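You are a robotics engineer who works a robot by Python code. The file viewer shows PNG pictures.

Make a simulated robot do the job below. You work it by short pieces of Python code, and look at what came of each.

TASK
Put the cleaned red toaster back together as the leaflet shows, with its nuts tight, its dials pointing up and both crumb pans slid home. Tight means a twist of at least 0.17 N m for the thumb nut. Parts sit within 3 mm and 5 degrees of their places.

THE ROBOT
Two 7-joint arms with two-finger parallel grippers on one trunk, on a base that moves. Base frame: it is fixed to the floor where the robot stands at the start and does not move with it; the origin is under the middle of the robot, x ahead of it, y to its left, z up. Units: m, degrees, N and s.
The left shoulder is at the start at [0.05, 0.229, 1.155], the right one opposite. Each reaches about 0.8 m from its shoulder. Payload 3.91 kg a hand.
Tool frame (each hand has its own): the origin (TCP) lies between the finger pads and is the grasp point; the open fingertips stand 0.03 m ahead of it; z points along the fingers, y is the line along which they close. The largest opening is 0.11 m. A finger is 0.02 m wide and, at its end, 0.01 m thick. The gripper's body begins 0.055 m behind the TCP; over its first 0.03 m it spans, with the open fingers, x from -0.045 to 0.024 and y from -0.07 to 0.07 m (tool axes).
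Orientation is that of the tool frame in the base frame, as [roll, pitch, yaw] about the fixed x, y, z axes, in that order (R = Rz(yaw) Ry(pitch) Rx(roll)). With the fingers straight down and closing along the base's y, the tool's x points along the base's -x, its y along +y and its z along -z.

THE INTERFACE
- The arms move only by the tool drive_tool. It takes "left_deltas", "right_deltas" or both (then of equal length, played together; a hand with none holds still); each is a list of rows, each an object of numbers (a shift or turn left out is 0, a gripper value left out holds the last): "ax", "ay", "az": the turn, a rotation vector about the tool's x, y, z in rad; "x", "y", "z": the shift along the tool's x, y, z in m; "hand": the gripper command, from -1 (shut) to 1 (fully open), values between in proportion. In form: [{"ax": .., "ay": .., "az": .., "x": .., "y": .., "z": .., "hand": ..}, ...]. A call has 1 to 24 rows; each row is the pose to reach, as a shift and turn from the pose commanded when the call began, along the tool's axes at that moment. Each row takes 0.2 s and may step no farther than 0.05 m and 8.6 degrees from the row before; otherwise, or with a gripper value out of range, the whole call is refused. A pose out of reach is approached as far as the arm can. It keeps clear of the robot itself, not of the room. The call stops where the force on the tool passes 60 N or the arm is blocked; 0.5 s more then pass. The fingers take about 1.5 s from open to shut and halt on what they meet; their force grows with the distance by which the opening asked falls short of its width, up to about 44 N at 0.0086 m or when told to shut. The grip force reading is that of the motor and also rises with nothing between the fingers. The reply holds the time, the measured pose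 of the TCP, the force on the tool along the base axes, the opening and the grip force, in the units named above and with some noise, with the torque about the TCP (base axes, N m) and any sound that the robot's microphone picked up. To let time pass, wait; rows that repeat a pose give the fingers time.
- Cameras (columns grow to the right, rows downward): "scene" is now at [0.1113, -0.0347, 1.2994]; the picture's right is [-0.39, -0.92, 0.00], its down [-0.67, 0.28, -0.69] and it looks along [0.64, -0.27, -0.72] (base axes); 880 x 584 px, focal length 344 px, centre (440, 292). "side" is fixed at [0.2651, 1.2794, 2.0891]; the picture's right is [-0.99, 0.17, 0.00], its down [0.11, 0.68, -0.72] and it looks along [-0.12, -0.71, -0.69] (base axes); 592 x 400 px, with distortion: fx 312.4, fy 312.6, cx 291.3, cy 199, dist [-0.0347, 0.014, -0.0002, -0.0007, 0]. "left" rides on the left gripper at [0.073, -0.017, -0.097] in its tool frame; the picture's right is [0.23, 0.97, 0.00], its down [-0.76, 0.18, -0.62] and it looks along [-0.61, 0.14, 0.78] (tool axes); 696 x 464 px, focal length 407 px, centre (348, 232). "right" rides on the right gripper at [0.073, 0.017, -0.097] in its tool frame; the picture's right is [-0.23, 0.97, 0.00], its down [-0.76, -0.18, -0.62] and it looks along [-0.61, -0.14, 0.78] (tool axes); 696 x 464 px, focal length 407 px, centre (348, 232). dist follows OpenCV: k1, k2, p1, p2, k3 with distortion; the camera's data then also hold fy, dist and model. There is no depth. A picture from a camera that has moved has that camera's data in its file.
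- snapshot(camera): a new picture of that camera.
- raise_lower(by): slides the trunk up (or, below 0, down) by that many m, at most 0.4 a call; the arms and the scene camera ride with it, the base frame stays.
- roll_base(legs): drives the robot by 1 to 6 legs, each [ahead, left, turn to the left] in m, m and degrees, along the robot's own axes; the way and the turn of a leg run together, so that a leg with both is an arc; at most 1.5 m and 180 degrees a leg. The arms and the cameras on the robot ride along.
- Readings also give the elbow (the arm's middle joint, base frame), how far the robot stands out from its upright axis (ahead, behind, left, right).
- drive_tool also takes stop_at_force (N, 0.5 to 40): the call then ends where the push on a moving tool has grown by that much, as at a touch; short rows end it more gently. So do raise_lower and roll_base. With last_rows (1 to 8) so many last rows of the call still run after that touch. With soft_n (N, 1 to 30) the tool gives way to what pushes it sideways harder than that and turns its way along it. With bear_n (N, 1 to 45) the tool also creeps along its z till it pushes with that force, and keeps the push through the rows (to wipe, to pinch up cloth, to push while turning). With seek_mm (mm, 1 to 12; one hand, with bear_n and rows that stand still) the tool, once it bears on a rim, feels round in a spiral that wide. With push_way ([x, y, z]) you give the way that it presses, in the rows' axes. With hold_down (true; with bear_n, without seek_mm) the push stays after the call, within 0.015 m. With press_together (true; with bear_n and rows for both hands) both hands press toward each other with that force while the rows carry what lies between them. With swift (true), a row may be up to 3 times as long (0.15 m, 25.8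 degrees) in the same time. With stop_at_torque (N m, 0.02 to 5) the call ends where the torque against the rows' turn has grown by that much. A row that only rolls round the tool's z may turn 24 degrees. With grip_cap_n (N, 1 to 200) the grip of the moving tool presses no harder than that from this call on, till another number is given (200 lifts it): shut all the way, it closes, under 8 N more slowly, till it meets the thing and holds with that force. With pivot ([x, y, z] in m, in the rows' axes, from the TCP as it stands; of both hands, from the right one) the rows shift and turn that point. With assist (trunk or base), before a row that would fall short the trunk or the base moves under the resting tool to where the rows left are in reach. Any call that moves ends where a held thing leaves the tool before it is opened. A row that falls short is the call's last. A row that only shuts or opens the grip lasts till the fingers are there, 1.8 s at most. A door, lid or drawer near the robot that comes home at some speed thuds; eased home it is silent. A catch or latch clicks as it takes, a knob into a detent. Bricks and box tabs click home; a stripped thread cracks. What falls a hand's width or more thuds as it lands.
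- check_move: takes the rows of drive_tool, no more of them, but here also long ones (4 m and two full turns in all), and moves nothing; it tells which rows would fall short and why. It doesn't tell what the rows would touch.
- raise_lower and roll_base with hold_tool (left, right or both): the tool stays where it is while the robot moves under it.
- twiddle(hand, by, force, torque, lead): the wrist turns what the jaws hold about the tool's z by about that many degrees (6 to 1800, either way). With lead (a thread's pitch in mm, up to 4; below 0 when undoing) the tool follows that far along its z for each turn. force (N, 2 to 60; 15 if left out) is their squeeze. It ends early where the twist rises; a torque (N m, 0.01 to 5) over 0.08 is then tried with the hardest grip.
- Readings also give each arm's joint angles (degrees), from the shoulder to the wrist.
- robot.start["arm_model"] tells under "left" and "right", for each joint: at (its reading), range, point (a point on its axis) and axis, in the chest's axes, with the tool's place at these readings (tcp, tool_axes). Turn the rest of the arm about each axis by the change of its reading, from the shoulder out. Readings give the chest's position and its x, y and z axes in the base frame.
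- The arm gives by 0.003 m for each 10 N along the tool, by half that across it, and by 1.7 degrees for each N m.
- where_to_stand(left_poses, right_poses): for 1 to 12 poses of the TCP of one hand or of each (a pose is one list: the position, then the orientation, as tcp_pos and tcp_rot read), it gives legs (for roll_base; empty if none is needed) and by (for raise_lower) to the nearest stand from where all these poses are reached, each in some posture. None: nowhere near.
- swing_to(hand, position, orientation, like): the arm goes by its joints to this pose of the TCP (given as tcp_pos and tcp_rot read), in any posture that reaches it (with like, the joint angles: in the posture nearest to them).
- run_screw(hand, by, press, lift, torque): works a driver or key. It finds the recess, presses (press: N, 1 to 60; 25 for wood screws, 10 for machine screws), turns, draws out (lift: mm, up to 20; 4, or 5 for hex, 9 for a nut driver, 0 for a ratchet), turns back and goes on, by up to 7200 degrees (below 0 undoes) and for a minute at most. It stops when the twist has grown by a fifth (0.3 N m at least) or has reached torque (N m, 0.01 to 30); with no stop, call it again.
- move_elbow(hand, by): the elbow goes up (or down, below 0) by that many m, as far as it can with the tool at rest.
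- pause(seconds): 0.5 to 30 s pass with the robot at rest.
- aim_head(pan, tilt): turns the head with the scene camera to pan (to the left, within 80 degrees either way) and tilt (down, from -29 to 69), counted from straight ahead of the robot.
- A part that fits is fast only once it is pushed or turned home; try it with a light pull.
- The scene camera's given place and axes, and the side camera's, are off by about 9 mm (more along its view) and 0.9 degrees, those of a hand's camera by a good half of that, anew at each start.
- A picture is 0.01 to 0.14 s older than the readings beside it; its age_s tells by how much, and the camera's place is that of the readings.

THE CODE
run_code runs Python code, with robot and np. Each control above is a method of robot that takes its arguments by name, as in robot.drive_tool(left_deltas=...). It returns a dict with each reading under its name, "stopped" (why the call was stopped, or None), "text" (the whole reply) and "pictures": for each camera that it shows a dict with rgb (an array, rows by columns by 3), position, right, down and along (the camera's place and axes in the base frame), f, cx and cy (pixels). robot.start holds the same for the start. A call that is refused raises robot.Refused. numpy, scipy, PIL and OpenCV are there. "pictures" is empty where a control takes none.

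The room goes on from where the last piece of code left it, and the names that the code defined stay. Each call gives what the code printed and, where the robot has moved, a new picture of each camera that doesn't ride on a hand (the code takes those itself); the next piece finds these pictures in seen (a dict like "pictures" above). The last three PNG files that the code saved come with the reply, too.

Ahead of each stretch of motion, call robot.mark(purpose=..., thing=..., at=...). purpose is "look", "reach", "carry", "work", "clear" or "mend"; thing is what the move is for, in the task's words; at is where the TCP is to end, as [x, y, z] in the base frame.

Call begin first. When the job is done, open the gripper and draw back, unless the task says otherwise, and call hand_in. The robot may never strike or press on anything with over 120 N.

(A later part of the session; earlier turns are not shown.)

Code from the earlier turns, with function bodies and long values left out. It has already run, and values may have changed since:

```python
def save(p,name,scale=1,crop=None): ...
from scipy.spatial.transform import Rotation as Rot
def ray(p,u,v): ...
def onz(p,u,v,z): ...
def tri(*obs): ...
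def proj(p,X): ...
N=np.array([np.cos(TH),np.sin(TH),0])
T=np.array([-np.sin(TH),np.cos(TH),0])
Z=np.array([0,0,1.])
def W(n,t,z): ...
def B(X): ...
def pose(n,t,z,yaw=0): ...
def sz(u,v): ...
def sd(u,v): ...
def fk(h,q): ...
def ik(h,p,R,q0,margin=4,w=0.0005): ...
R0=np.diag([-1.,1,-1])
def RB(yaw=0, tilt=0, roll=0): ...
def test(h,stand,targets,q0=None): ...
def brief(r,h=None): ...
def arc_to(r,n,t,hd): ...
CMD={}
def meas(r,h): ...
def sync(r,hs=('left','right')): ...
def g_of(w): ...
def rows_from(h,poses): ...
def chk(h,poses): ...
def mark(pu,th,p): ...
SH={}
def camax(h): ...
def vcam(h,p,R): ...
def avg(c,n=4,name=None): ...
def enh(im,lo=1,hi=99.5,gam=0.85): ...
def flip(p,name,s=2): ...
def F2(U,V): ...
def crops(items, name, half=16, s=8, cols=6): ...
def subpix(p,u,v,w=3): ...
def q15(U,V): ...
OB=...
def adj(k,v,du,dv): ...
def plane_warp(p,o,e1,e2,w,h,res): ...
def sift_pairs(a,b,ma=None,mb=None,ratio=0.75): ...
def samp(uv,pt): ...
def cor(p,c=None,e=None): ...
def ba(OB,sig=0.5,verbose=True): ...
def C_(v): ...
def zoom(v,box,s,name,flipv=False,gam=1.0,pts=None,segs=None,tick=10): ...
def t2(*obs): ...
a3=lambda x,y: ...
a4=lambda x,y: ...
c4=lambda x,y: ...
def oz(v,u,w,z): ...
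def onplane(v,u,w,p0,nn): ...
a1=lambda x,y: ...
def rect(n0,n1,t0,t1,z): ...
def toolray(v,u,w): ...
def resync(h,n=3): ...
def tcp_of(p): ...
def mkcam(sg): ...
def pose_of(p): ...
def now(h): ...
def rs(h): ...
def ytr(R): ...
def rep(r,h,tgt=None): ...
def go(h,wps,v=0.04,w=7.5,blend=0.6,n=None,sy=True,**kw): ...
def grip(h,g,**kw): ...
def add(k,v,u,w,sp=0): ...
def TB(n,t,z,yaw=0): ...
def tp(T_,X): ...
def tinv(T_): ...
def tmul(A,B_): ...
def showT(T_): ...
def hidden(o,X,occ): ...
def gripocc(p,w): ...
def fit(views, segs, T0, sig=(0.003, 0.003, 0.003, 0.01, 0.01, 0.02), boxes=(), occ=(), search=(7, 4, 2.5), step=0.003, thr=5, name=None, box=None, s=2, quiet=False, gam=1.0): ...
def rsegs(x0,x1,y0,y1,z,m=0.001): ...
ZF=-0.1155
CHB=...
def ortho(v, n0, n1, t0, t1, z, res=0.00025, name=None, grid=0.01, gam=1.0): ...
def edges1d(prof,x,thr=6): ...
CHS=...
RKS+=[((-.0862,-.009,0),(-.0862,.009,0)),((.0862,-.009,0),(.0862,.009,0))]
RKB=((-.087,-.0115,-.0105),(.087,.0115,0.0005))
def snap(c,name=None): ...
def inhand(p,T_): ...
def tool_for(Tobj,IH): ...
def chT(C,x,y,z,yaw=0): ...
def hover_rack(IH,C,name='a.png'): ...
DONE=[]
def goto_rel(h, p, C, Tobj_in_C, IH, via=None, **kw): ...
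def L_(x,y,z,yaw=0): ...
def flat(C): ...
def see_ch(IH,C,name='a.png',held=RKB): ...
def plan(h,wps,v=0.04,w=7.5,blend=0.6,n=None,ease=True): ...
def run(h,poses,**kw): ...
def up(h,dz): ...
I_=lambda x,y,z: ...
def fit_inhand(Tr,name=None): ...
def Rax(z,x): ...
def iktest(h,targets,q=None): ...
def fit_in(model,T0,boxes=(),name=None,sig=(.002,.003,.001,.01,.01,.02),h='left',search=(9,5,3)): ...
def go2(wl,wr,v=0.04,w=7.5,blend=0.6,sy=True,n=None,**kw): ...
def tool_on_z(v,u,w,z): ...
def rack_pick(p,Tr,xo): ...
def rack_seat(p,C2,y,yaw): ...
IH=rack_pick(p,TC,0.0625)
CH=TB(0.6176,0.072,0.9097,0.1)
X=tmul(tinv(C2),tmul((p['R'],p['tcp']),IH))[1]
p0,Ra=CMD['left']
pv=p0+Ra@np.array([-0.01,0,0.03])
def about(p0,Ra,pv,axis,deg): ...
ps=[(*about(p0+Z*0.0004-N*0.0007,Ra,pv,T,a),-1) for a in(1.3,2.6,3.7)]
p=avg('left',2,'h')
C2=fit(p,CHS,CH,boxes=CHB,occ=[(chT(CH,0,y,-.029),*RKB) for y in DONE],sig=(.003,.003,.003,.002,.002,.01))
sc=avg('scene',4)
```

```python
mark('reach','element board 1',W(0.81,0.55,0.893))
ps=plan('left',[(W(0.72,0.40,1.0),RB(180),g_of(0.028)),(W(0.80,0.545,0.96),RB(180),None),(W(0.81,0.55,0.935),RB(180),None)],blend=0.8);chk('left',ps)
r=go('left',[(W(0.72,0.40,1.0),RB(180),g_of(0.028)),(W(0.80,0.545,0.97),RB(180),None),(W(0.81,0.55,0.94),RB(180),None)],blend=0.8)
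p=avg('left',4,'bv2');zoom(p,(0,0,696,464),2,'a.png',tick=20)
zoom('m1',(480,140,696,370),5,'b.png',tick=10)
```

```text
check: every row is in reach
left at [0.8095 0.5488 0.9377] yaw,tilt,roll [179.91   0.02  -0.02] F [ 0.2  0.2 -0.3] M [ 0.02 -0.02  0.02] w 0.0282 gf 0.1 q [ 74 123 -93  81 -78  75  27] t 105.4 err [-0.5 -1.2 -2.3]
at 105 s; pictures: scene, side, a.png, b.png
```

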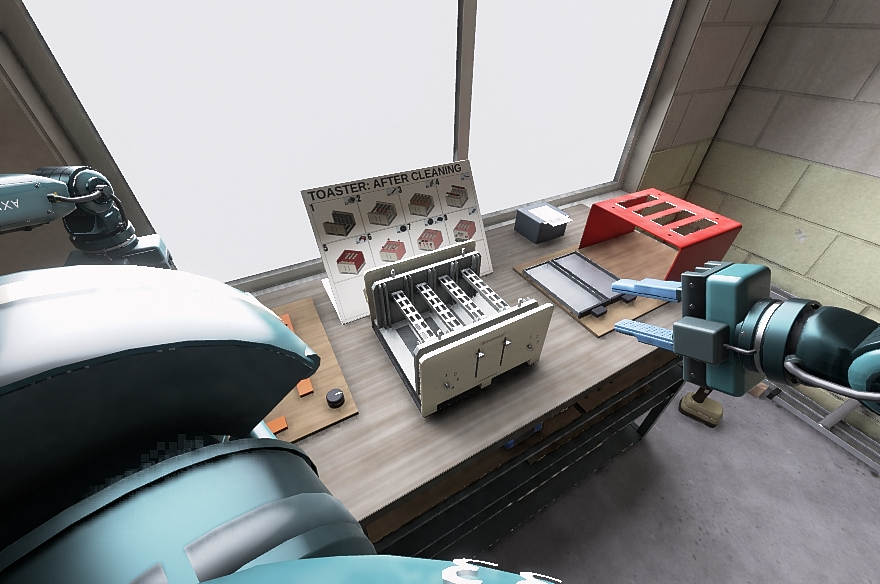

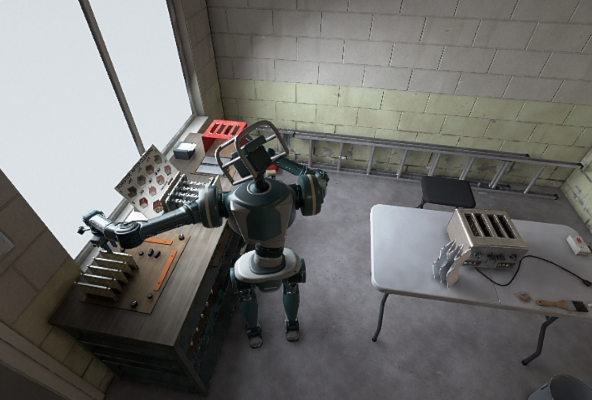

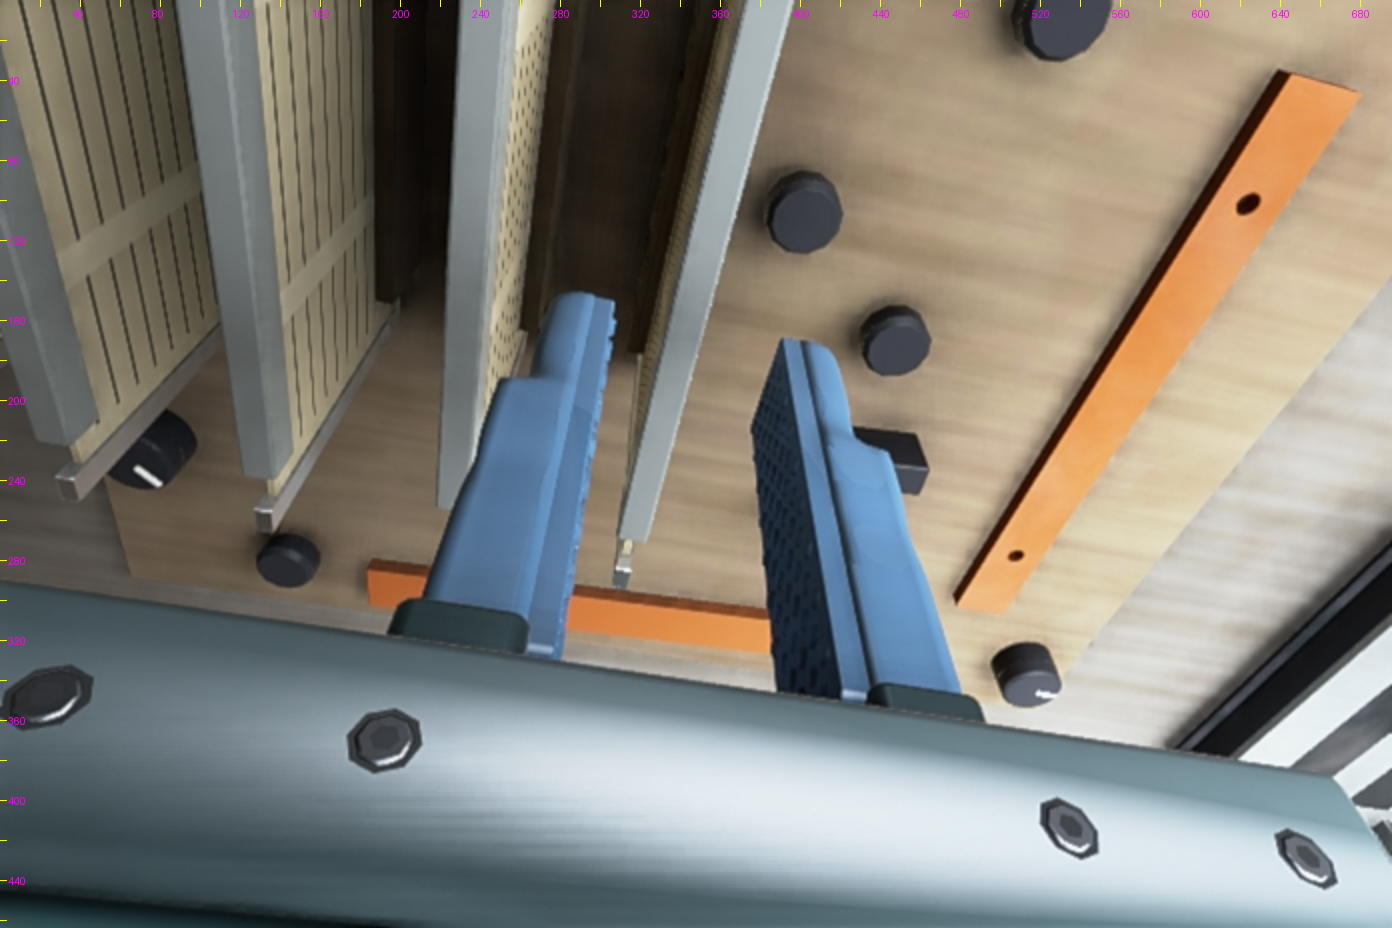

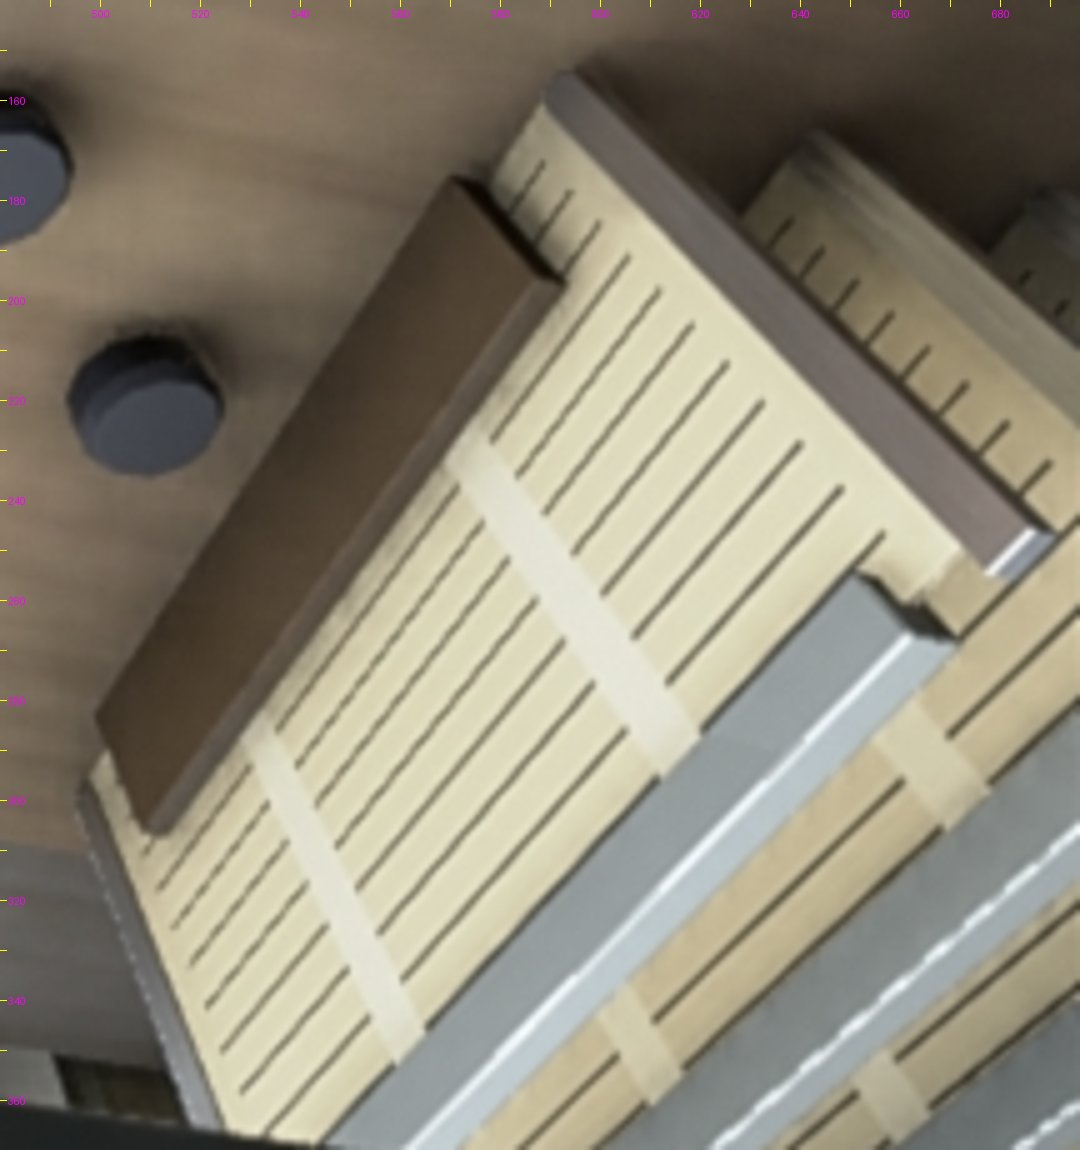

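```python
m5=lambda x,y:('m1',480+x/5,140+y/5)
zoom('bv2',(290,250,340,300),12,'a.png');zoom('bv1',(630,290,696,350),12,'b.png')
print('post near right',t2(m5(1030,530),('bv2',314.3,293.5),('bv1',648,332.5)))
print('post near left',t2(m5(1053,538),('bv2',306.5,292.3),('bv1',661,319)))
print('post far right',t2(m5(990,573),('bv2',315,286.5),('bv1',682.5,338)))
print('cap right',t2(m5(908,632),('bv2',323,271)))
print('cap left',t2(m5(955,641),('bv2',309,269)))
def ont(v,u,w,t): return onplane(v,u,w,W(0,t,0),T)
for nm,xy,t in[('cap bottom',(862,570),.547),('post bot near',(568,72),.548),('post bot in',(543,100),.548),('far post bot',(80,822),.548),('far post bot in',(88,785),.548),('board top',(958,552),.549),('stripe1 a',(700,735),.549),('stripe1 b',(662,778),.549),('stripe2 a',(426,1030),.549),('stripe2 b',(398,1064),.549),('wire end',(843,487),.549),('wire end',(802,442),.549),('wire far',(242,1092),.549),('holder top',(545,283),.540)]:
    print(nm,ont(*m5(*xy),t))
```

```text
post near right (array([0.7247, 0.5446, 0.8845]), [0.0005, 0.0004, 0.0006])
post near left (array([0.7248, 0.5484, 0.8844]), [0.0005, 0.0008, 0.0006])
post far right (array([0.731, 0.545, 0.885]), [0.0008, 0.0007, 0.0006])
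cap right (array([0.7416, 0.5433, 0.8835]), [0.0004, 0.0004])
cap left (array([0.7415, 0.5503, 0.8834]), [0.0007, 0.0007])
cap bottom [0.7431 0.547  0.8696]
post bot near [0.7259 0.548  0.7685]
post bot in [0.7317 0.548  0.7673]
far post bot [0.9018 0.548  0.773 ]
far post bot in [0.8952 0.548  0.7685]
board top [0.7341 0.549  0.8758]
stripe1 a [0.7757 0.549  0.8668]
stripe1 b [0.7842 0.549  0.867 ]
stripe2 a [0.8431 0.549  0.8666]
stripe2 b [0.8515 0.549  0.867 ]
wire end [0.7389 0.549  0.8576]
wire end [0.7389 0.549  0.8482]
wire far [0.8878 0.549  0.8478]
holder top [0.7464 0.54   0.8019]
at 105 s; pictures: a.png, b.png
```

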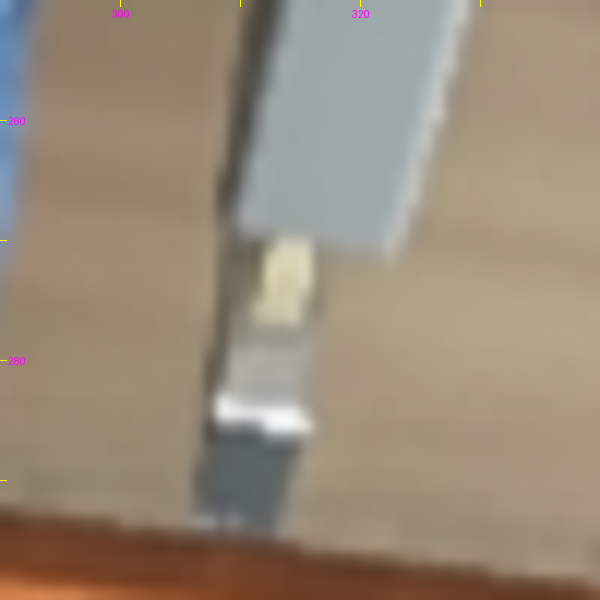

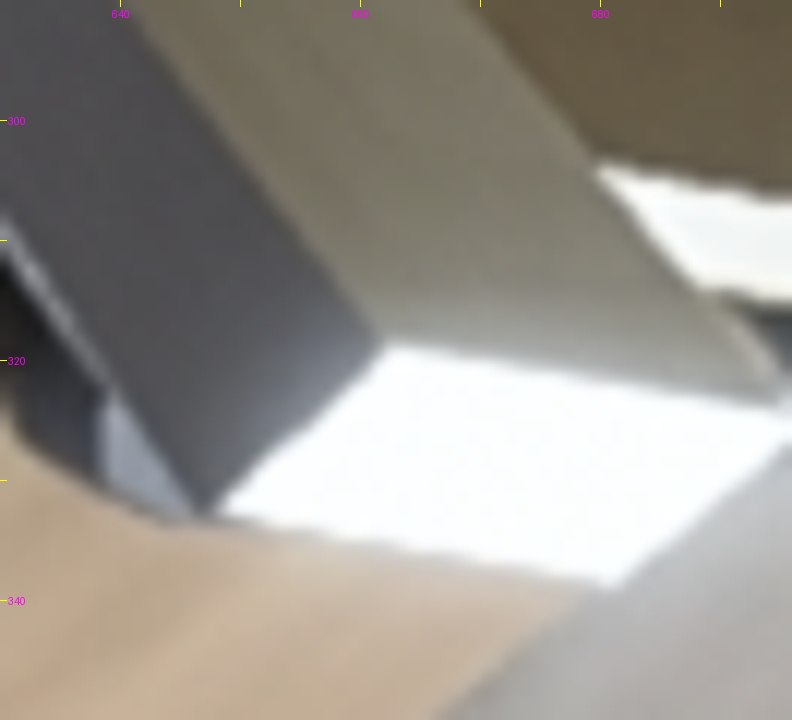

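```python
C4=fit('l4',CHS,CH,boxes=CHB,sig=(.003,.003,.003,.002,.002,.01));C3=fit('l3',CHS,CH,boxes=CHB,sig=(.003,.003,.003,.002,.002,.01));C1=fit('l1',CHS,CH,boxes=CHB,sig=(.003,.003,.003,.002,.002,.01))
def inC(v,C,u,w,z):
    o,d=ray(C_(v),u,w);Ti=tinv(C);o=tp(Ti,o);d=Ti[0]@d;return o+d*(z-o[2])/d[2]
def triC(*obs):
    A=np.zeros((3,3));b=np.zeros(3);rs_=[]
    for v,C,u,w in obs:
        o,d=ray(C_(v),u,w);Ti=tinv(C);o=tp(Ti,o);d=Ti[0]@d;M=np.eye(3)-np.outer(d,d);A+=M;b+=M@o;rs_.append((o,M))
    X=np.linalg.solve(A,b);return X,[round(float(np.linalg.norm(M@(X-o))),4) for o,M in rs_]
for uv in[(177,80),(174.5,200),(478,140),(432,262)]: print('floor edge',inC('l4',C4,*uv,ZF))
for uv in[(564,105.5),(557,121.5)]: print('wall end',inC('l4',C4,*uv,0))
for uv in[(93,80),(96.5,97),(546.5,101),(544.5,117)]: print('wall end l3',inC('l3',C3,*uv,0))
print('stud FL',triC(('l4',C4,*OB['studFL']['l4']),('l1',C1,*OB['studFL']['l1'])),'BL',triC(('l3',C3,*OB['studBL']['l3']),('l1',C1,*OB['studBL']['l1'])))
for z in(0.008,0.012,0.016):
    print(z,'front plate',inC('l4',C4,500,46,z),inC('l4',C4,500,26,z),'l1',inC('l1',C1,150,215,z),inC('l1',C1,170,170,z),'back plate',inC('l3',C3,300,153.5,z),inC('l3',C3,300,164,z),'l1',inC('l1',C1,400,312,z))
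zoom('l1',(60,50,300,330),4,'a.png');zoom('l3',(440,60,600,200),7,'b.png')
```

```text
fit [0.618  0.0724 0.911 ] rx,ry,yaw [-0.03  0.07  0.03] n 474 med px 0.2 sd [0.04 0.2  0.17]
fit [0.6184 0.0721 0.9099] rx,ry,yaw [-0.01  0.02  0.15] n 168 med px 0.17 sd [0.11 0.28 0.37]
fit [0.6184 0.0715 0.9095] rx,ry,yaw [0.16 0.11 0.14] n 517 med px 0.29 sd [0.08 0.18 0.24]
floor edge [-0.0408 -0.1261 -0.1155]
floor edge [ 0.0645 -0.1251 -0.1155]
floor edge [-0.0466  0.1275 -0.1155]
floor edge [ 0.0818  0.1281 -0.1155]
wall end [-0.0981  0.1189  0.    ]
wall end [-0.089   0.1192  0.    ]
wall end l3 [ 0.0886 -0.1189  0.    ]
wall end l3 [ 0.0971 -0.1194 -0.    ]
wall end l3 [0.0886 0.1178 0.    ]
wall end l3 [0.0972 0.1194 0.    ]
stud FL (array([-0.0933,  0.0816,  0.0181]), [0.0, 0.0]) BL (array([0.093 , 0.0812, 0.0184]), [0.0001, 0.0001])
0.008 front plate [-0.1184  0.068   0.008 ] [-0.1268  0.0644  0.008 ] l1 [-0.126   0.0429  0.008 ] [-0.1252  0.0936  0.008 ] back plate [ 0.1206 -0.014   0.008 ] [ 0.1267 -0.0141  0.008 ] l1 [0.1217 0.0571 0.008 ]
0.012 front plate [-0.1183  0.0664  0.012 ] [-0.1265  0.0629  0.012 ] l1 [-0.1256  0.0466  0.012 ] [-0.1248  0.0966  0.012 ] back plate [ 0.119  -0.0137  0.012 ] [ 0.1251 -0.0138  0.012 ] l1 [0.1185 0.0606 0.012 ]
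0.016 front plate [-0.1182  0.0648  0.016 ] [-0.1263  0.0614  0.016 ] l1 [-0.1251  0.0503  0.016 ] [-0.1243  0.0996  0.016 ] back plate [ 0.1175 -0.0134  0.016 ] [ 0.1234 -0.0135  0.016 ] l1 [0.1153 0.0641 0.016 ]
at 105 s; pictures: a.png, b.png
```

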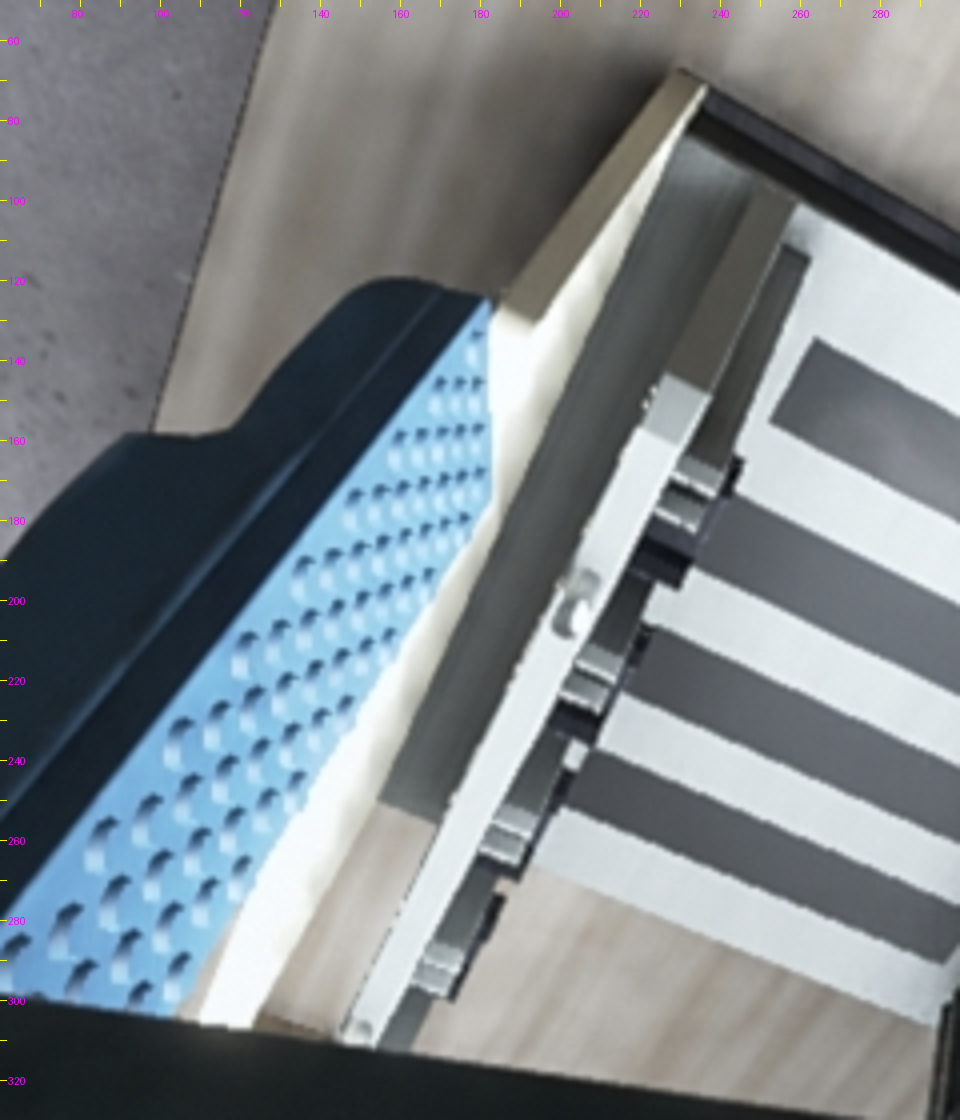

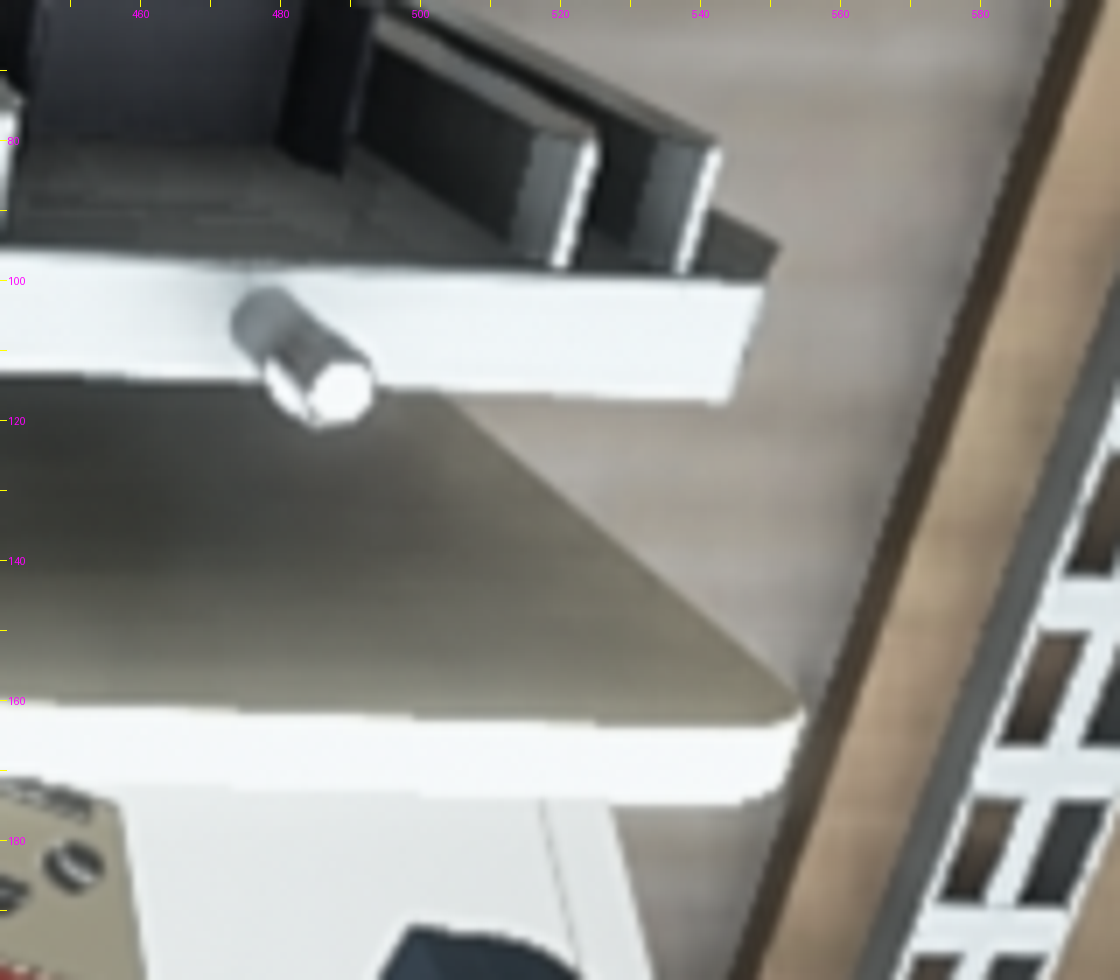

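```python
CHS2=list(CHS)
CHB2=[((.0884,-.124,-.13),(.0976,.124,0)),((-.0976,-.124,-.13),(-.0884,.124,0)),((.1185,-.134,-.15),(.125,.134,.012)),((-.1265,-.134,-.15),(-.1185,.134,.012))]
for sx in(-1,1):
    CHS2+=[((-.075,sx*.1268,ZF),(.075,sx*.1268,ZF))]
    for y in(-.108,-.054,0,.054,.108):
        for e in(-1,1):
            CHB2.append(((min(sx*.079,sx*.088),y+e*.0048-.0021,-.12),(max(sx*.079,sx*.088),y+e*.0048+.0021,-.002)))
            for dy in(.0027,.0069): CHS2.append(((sx*.079,y+e*dy,-.10),(sx*.079,y+e*dy,-.008)))
    for y in(-.081,-.027,.027,.081): CHB2.append(((min(sx*.075,sx*.088),y-.016,-.043),(max(sx*.075,sx*.088),y+.016,-.03)))
    CHS2.append(((sx*.1185,-.11,.012),(sx*.1185,.11,.012)))
CHS2.append(((-.1265,-.11,.012),(-.1265,.11,.012)))
for y in DONE: CHB2.append(((-.087,y-.0115,-.039),(.087,y+.0115,-.028)))
fit('l4',CHS2,CH,boxes=CHB2[:-4],sig=(.003,.003,.003,.002,.002,.01),name='c.png')
BDS=[((-.068,e*.0035,0),(.068,e*.0035,0)) for e in(-1,1)]
for sx in(-1,1):
    for k in range(3): BDS+=[((sx*.070,-.003,0),(sx*.070,.003,0)),((sx*.0868,-.0015,.001),(sx*.0868,.0015,.001))]
    BDS+=[((sx*.0808,e*.002,.001),(sx*.0865,e*.002,.001)) for e in(-1,1)]
BDB=((-.087,-.004,-.116),(.087,.004,.001))
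def board_fit(p,T0,name='a.png',search=(6,4,2.5),sig=(.003,.003,.0007,.001,.002,.02),box=None,s=2):
    return fit(p,BDS,T0,step=0.0015,search=search,sig=sig,name=name,box=box,s=s)
Tb=board_fit('bv2',TB(0.8115,0.5468,0.8835,180),box=(250,0,450,310),s=3)
```

```text
fit [0.618  0.0725 0.9109] rx,ry,yaw [-0.11  0.19 -0.01] n 1219 med px 0.38 sd [0.03 0.06 0.14]
fit [0.8136 0.5474 0.8866] rx,ry,yaw [   0.01   -0.01 -179.95] n 183 med px 0.38 sd [0.58 0.07 0.57]
at 105 s; pictures: c.png, a.png
```

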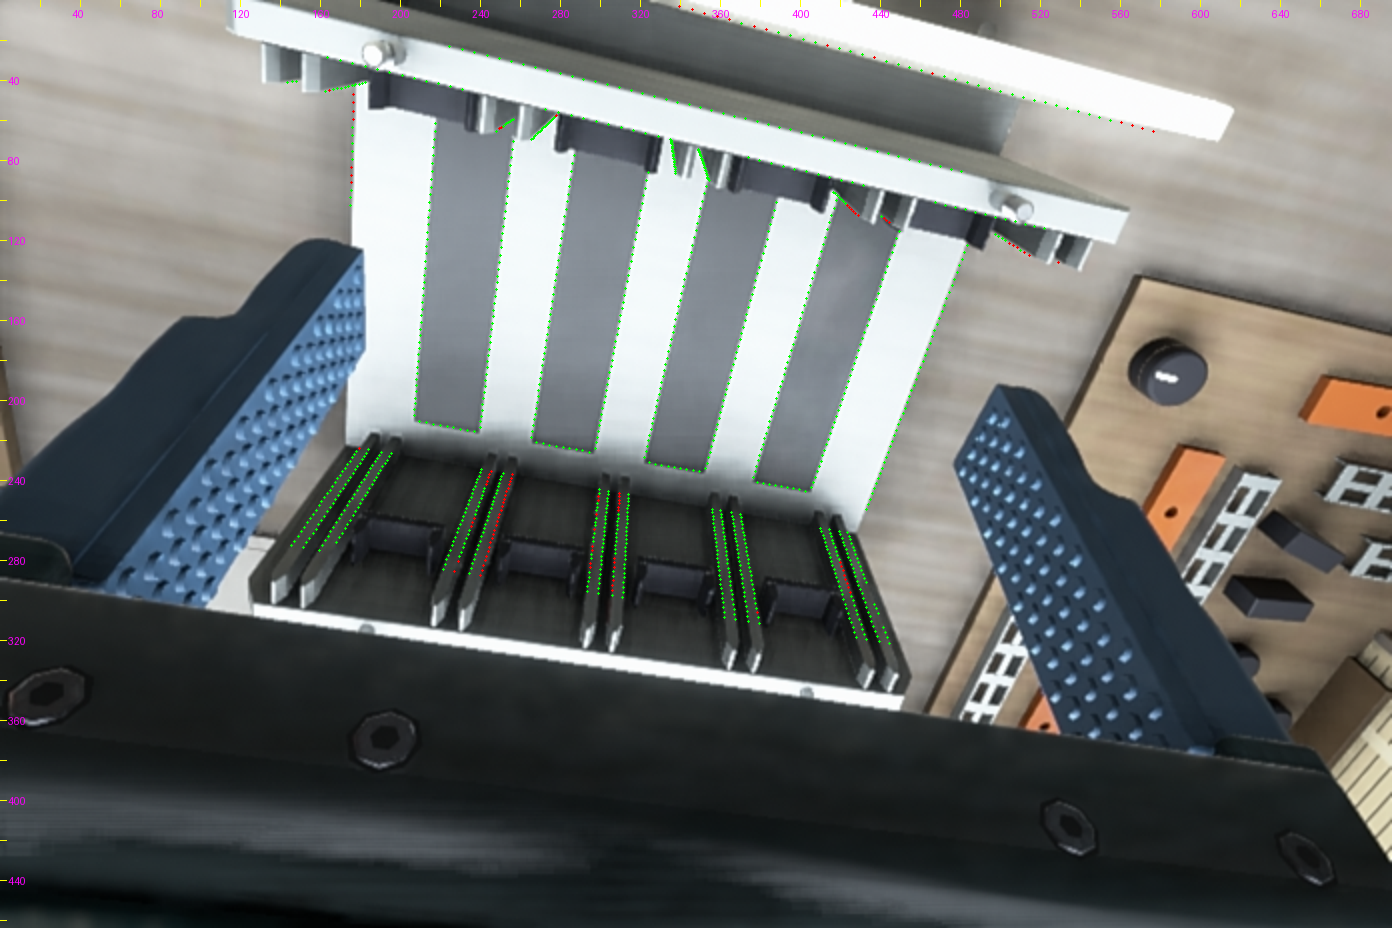

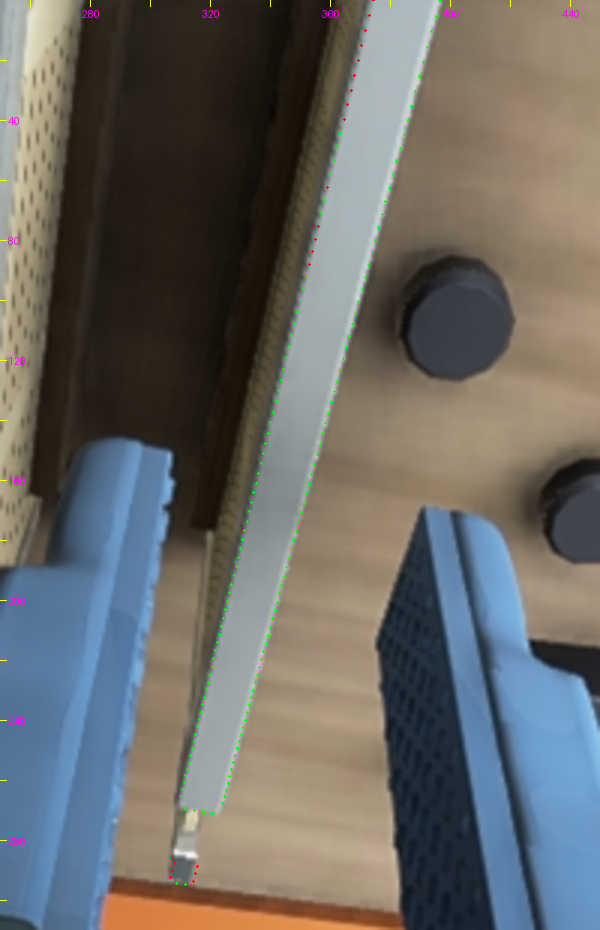

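```python
Tb=board_fit('bv2',TB(0.8115,0.5468,0.8835,180),None,sig=(.003,.003,.0001,.001,.002,.02))
r=goto_rel('left',SH['bv2'],flat(Tb),L_(0,0,0),I_(-0.022,0.0015,0.008),via=[L_(0,0,0.028)],v=0.02)
r=grip('left',-1,grip_cap_n=35)
p=avg('left',3,'g');Tg=board_fit(p,Tb,search=(12,6,3),sig=(.003,.003,.0001,.001,.002,.02))
IH=inhand(p,Tg);print(IH[1],np.round(np.degrees(Rot.from_matrix(R0.T@IH[0]).as_rotvec()),2))
```

```text
fit [0.8108 0.547  0.8836] rx,ry,yaw [  0.01  -0.05 179.95] n 185 med px 0.52 sd [0.21 0.03 0.1 ]
left at [0.8325 0.5478 0.8944] yaw,tilt,roll [179.91  -0.07  -0.05] F [ 0.1 -0.5  0.2] M [0.01 0.03 0.02] w 0.0282 gf 0.0 q [  75  116 -101   72  -76   69   23] t 106.7 err [-0.2 -0.6  2.8]
left at [0.8326 0.5479 0.8945] yaw,tilt,roll [179.92  -0.09  -0.07] F [0.7 0.5 0.5] M [0.   0.02 0.04] w 0.0067 gf 34.1 q [  75  116 -101   72  -76   69   23] t 107.9 
fit [0.809  0.5474 0.8836] rx,ry,yaw [  0.01  -0.01 179.98] n 55 med px 1.11 sd [0.07 0.21 0.1 ]
[-0.0235  0.0006  0.0108] [ 0.08 -0.1   0.06]
at 108 s; pictures: scene, side, a.png
```

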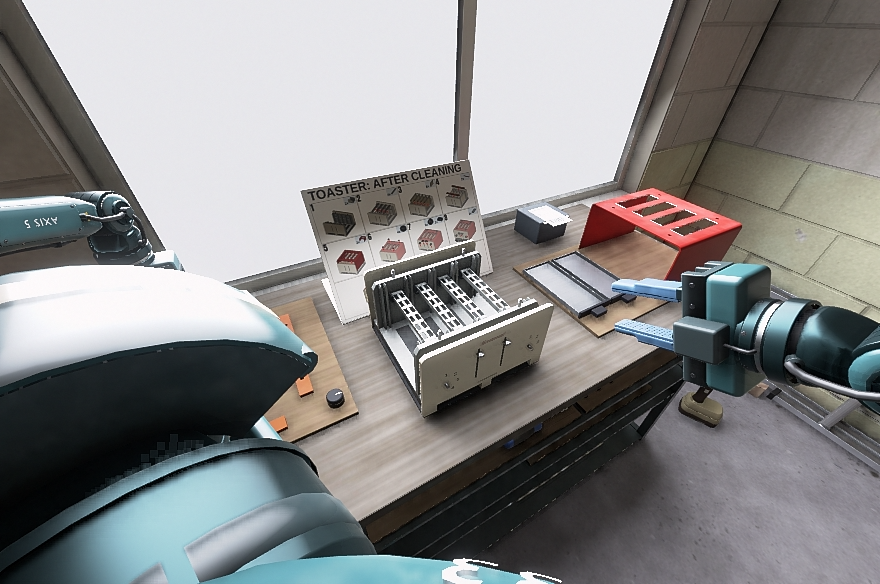

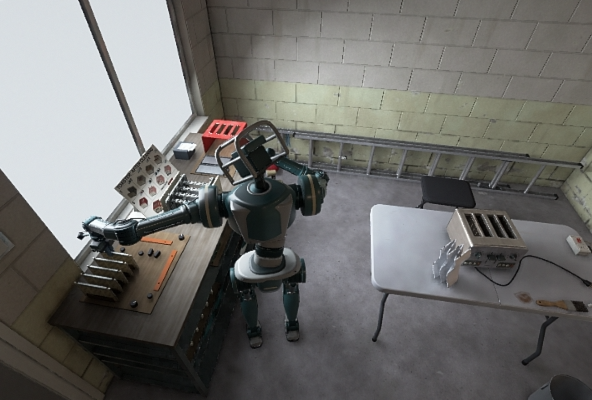

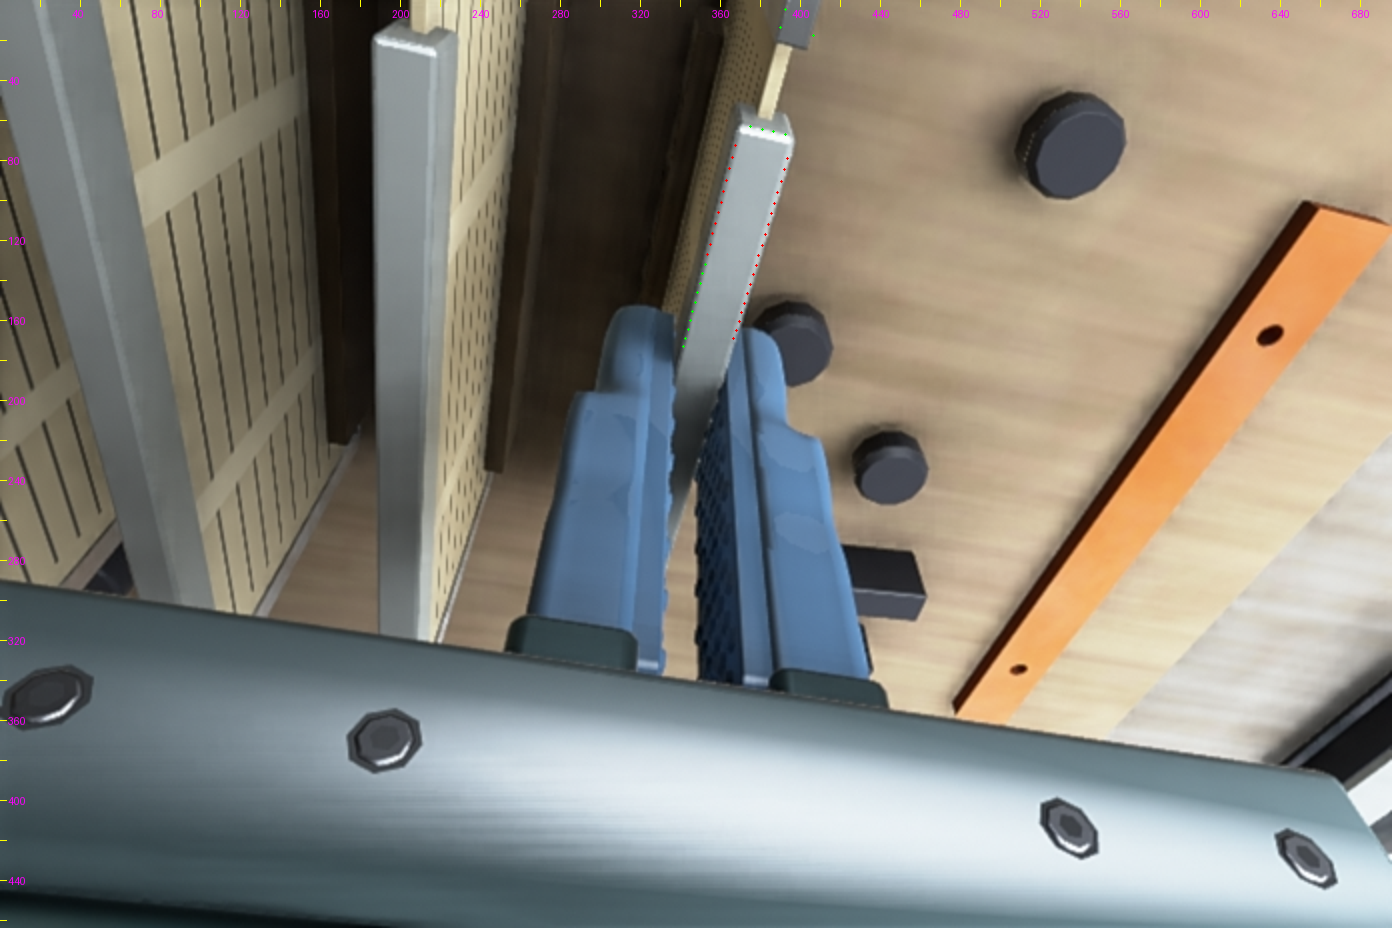

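```python
zoom('g',(350,0,430,90),10,'b.png')
print('cap end',tool_on_z('g',383,63.5,0.0108),'post inner',tool_on_z('g',396,23.3,0.0098))
BDS=[((-.067,e*.004,0),(.067,e*.004,0)) for e in(-1,1)]
for sx in(-1,1):
    for k in range(3): BDS+=[((sx*.0697,-.003,0),(sx*.0697,.003,0))]
IH=(R0@Rot.from_euler('xyz',[0,-0.1,0],degrees=True).as_matrix(),np.array([-0.0231,0.0004,0.0108]))
ZB=-0.0005   # seated cap top in the chassis frame
ph,Rh=tool_for(chT(CH,0,-.108,0.128,180),IH);print(B(ph))
mark('carry','element board 1',tool_for(chT(CH,0,-.108,ZB,180),IH)[0])
rs('left');p0=CMD['left'][0]
wps=[(p0+Z*0.05,None),(W(0.76,0.42,1.05),RB(180)),(W(0.66,0.20,1.07),RB(180)),(ph+Z*0.018,Rh),(ph,Rh)]
chk('left',plan('left',wps,v=0.035,blend=0.8))
```

```text
cap end [0.0468 0.0001 0.0108] post inner [0.0566 0.0004 0.0098]
[ 0.6409 -0.0356  1.0485]
check: every row is in reach
at 108 s; pictures: scene, side, b.png
```

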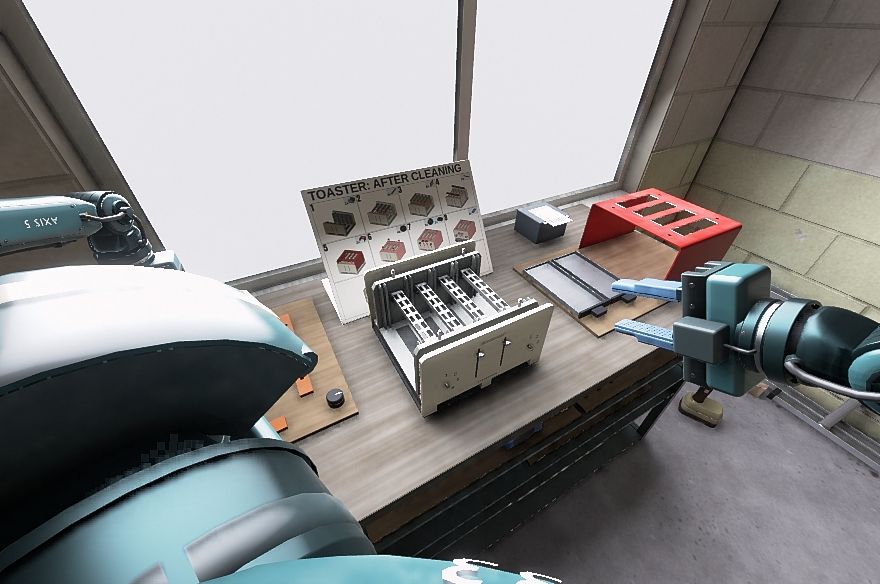

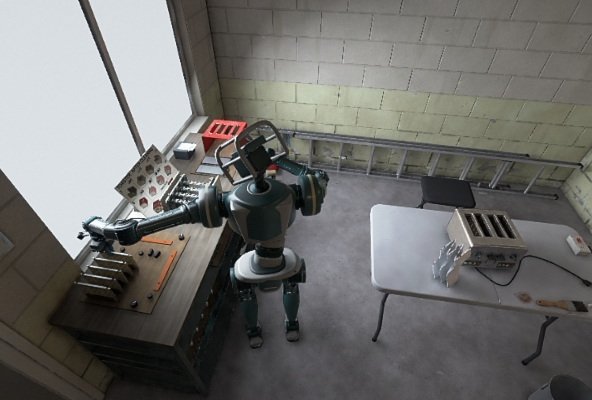

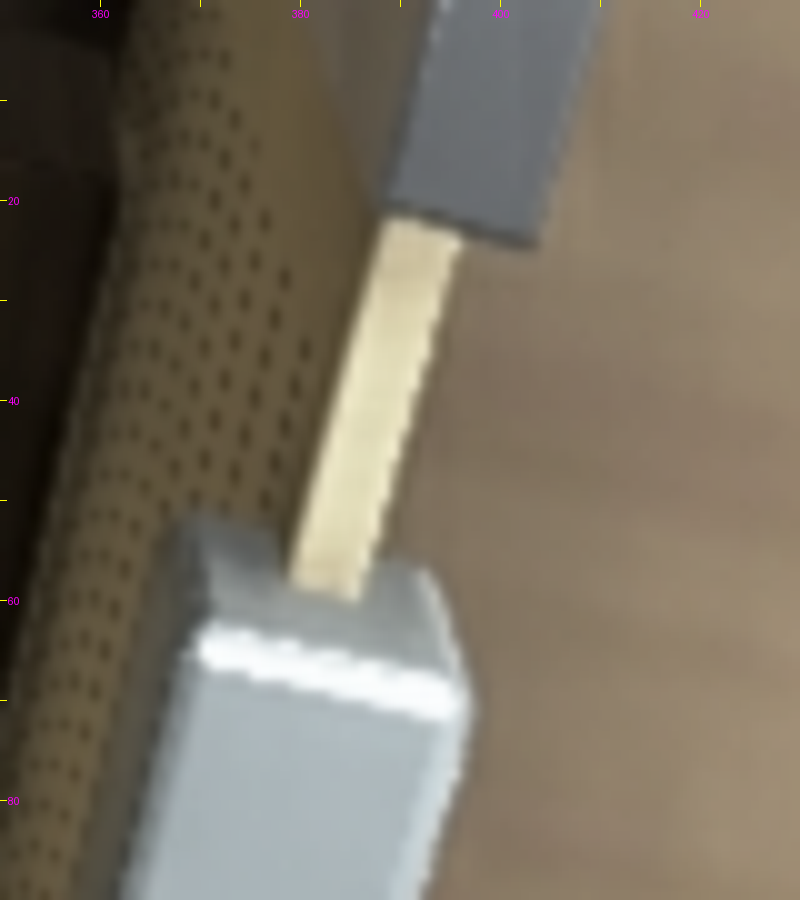

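```python
IH=(IH[0],np.array([-0.0235,0.0004,0.0108]))
ph,Rh=tool_for(chT(CH,0,-.108,0.126,180),IH)
wps=[(p0+Z*0.05,None),(W(0.76,0.42,1.05),RB(180)),(W(0.66,0.20,1.07),RB(180)),(ph+Z*0.02,Rh),(ph,Rh)]
r=go('left',wps,v=0.035,blend=0.8)
BD_DONE=[]
def see_bd(IH,C,name='a.png'):
    p=avg('left',2,'h');T_=tmul((p['R'],p['tcp']),IH)
    C2=fit(p,CHS2,C,boxes=CHB2,occ=[(T_,*BDB)]+[(chT(C,0,y,ZB),*BDB) for y in BD_DONE],name=name,search=(5,3,2),sig=(.003,.003,.003,.002,.002,.01))
    X=tmul(tinv(C2),T_);print('top',X[1],'feet',tp(X,(.0866,0,-.115)),tp(X,(-.0866,0,-.115)))
    return p,C2
p,C2=see_bd(IH,CH)
sc=avg('scene',4,'sb');Tn=tmul((p['R'],p['tcp']),IH)
zoom(sc,(400,150,580,340),5,'b.png',tick=0,segs=[(tp(Tn,a),tp(Tn,b)) for a,b in[((-.0866,0,0),(-.0866,0,-.115)),((.0866,0,0),(.0866,0,-.115)),((-.0866,0,-.115),(.0866,0,-.115))]]+[(tp(C2,(x,-.119,0)),tp(C2,(x,.119,0))) for x in(-.0884,.0884)])
```

```text
left at [ 0.6444 -0.0353  1.049 ] yaw,tilt,roll [179.96  -0.14  -0.07] F [ 0.  -0.3 -0.1] M [-0.   -0.02 -0.02] w 0.0067 gf 34.3 q [  90   38  -71   50 -103  105   82] t 112.8 err [3.2 0.3 2.5]
fit [0.6162 0.0724 0.9094] rx,ry,yaw [ 0.05 -0.02  0.16] n 552 med px 0.38 sd [0.18 0.1  0.19]
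top [ 0.0045 -0.1079  0.1288] feet [-0.082  -0.1076  0.0138] [ 0.0912 -0.1082  0.0139]
at 113 s; pictures: scene, side, a.png, b.png
```

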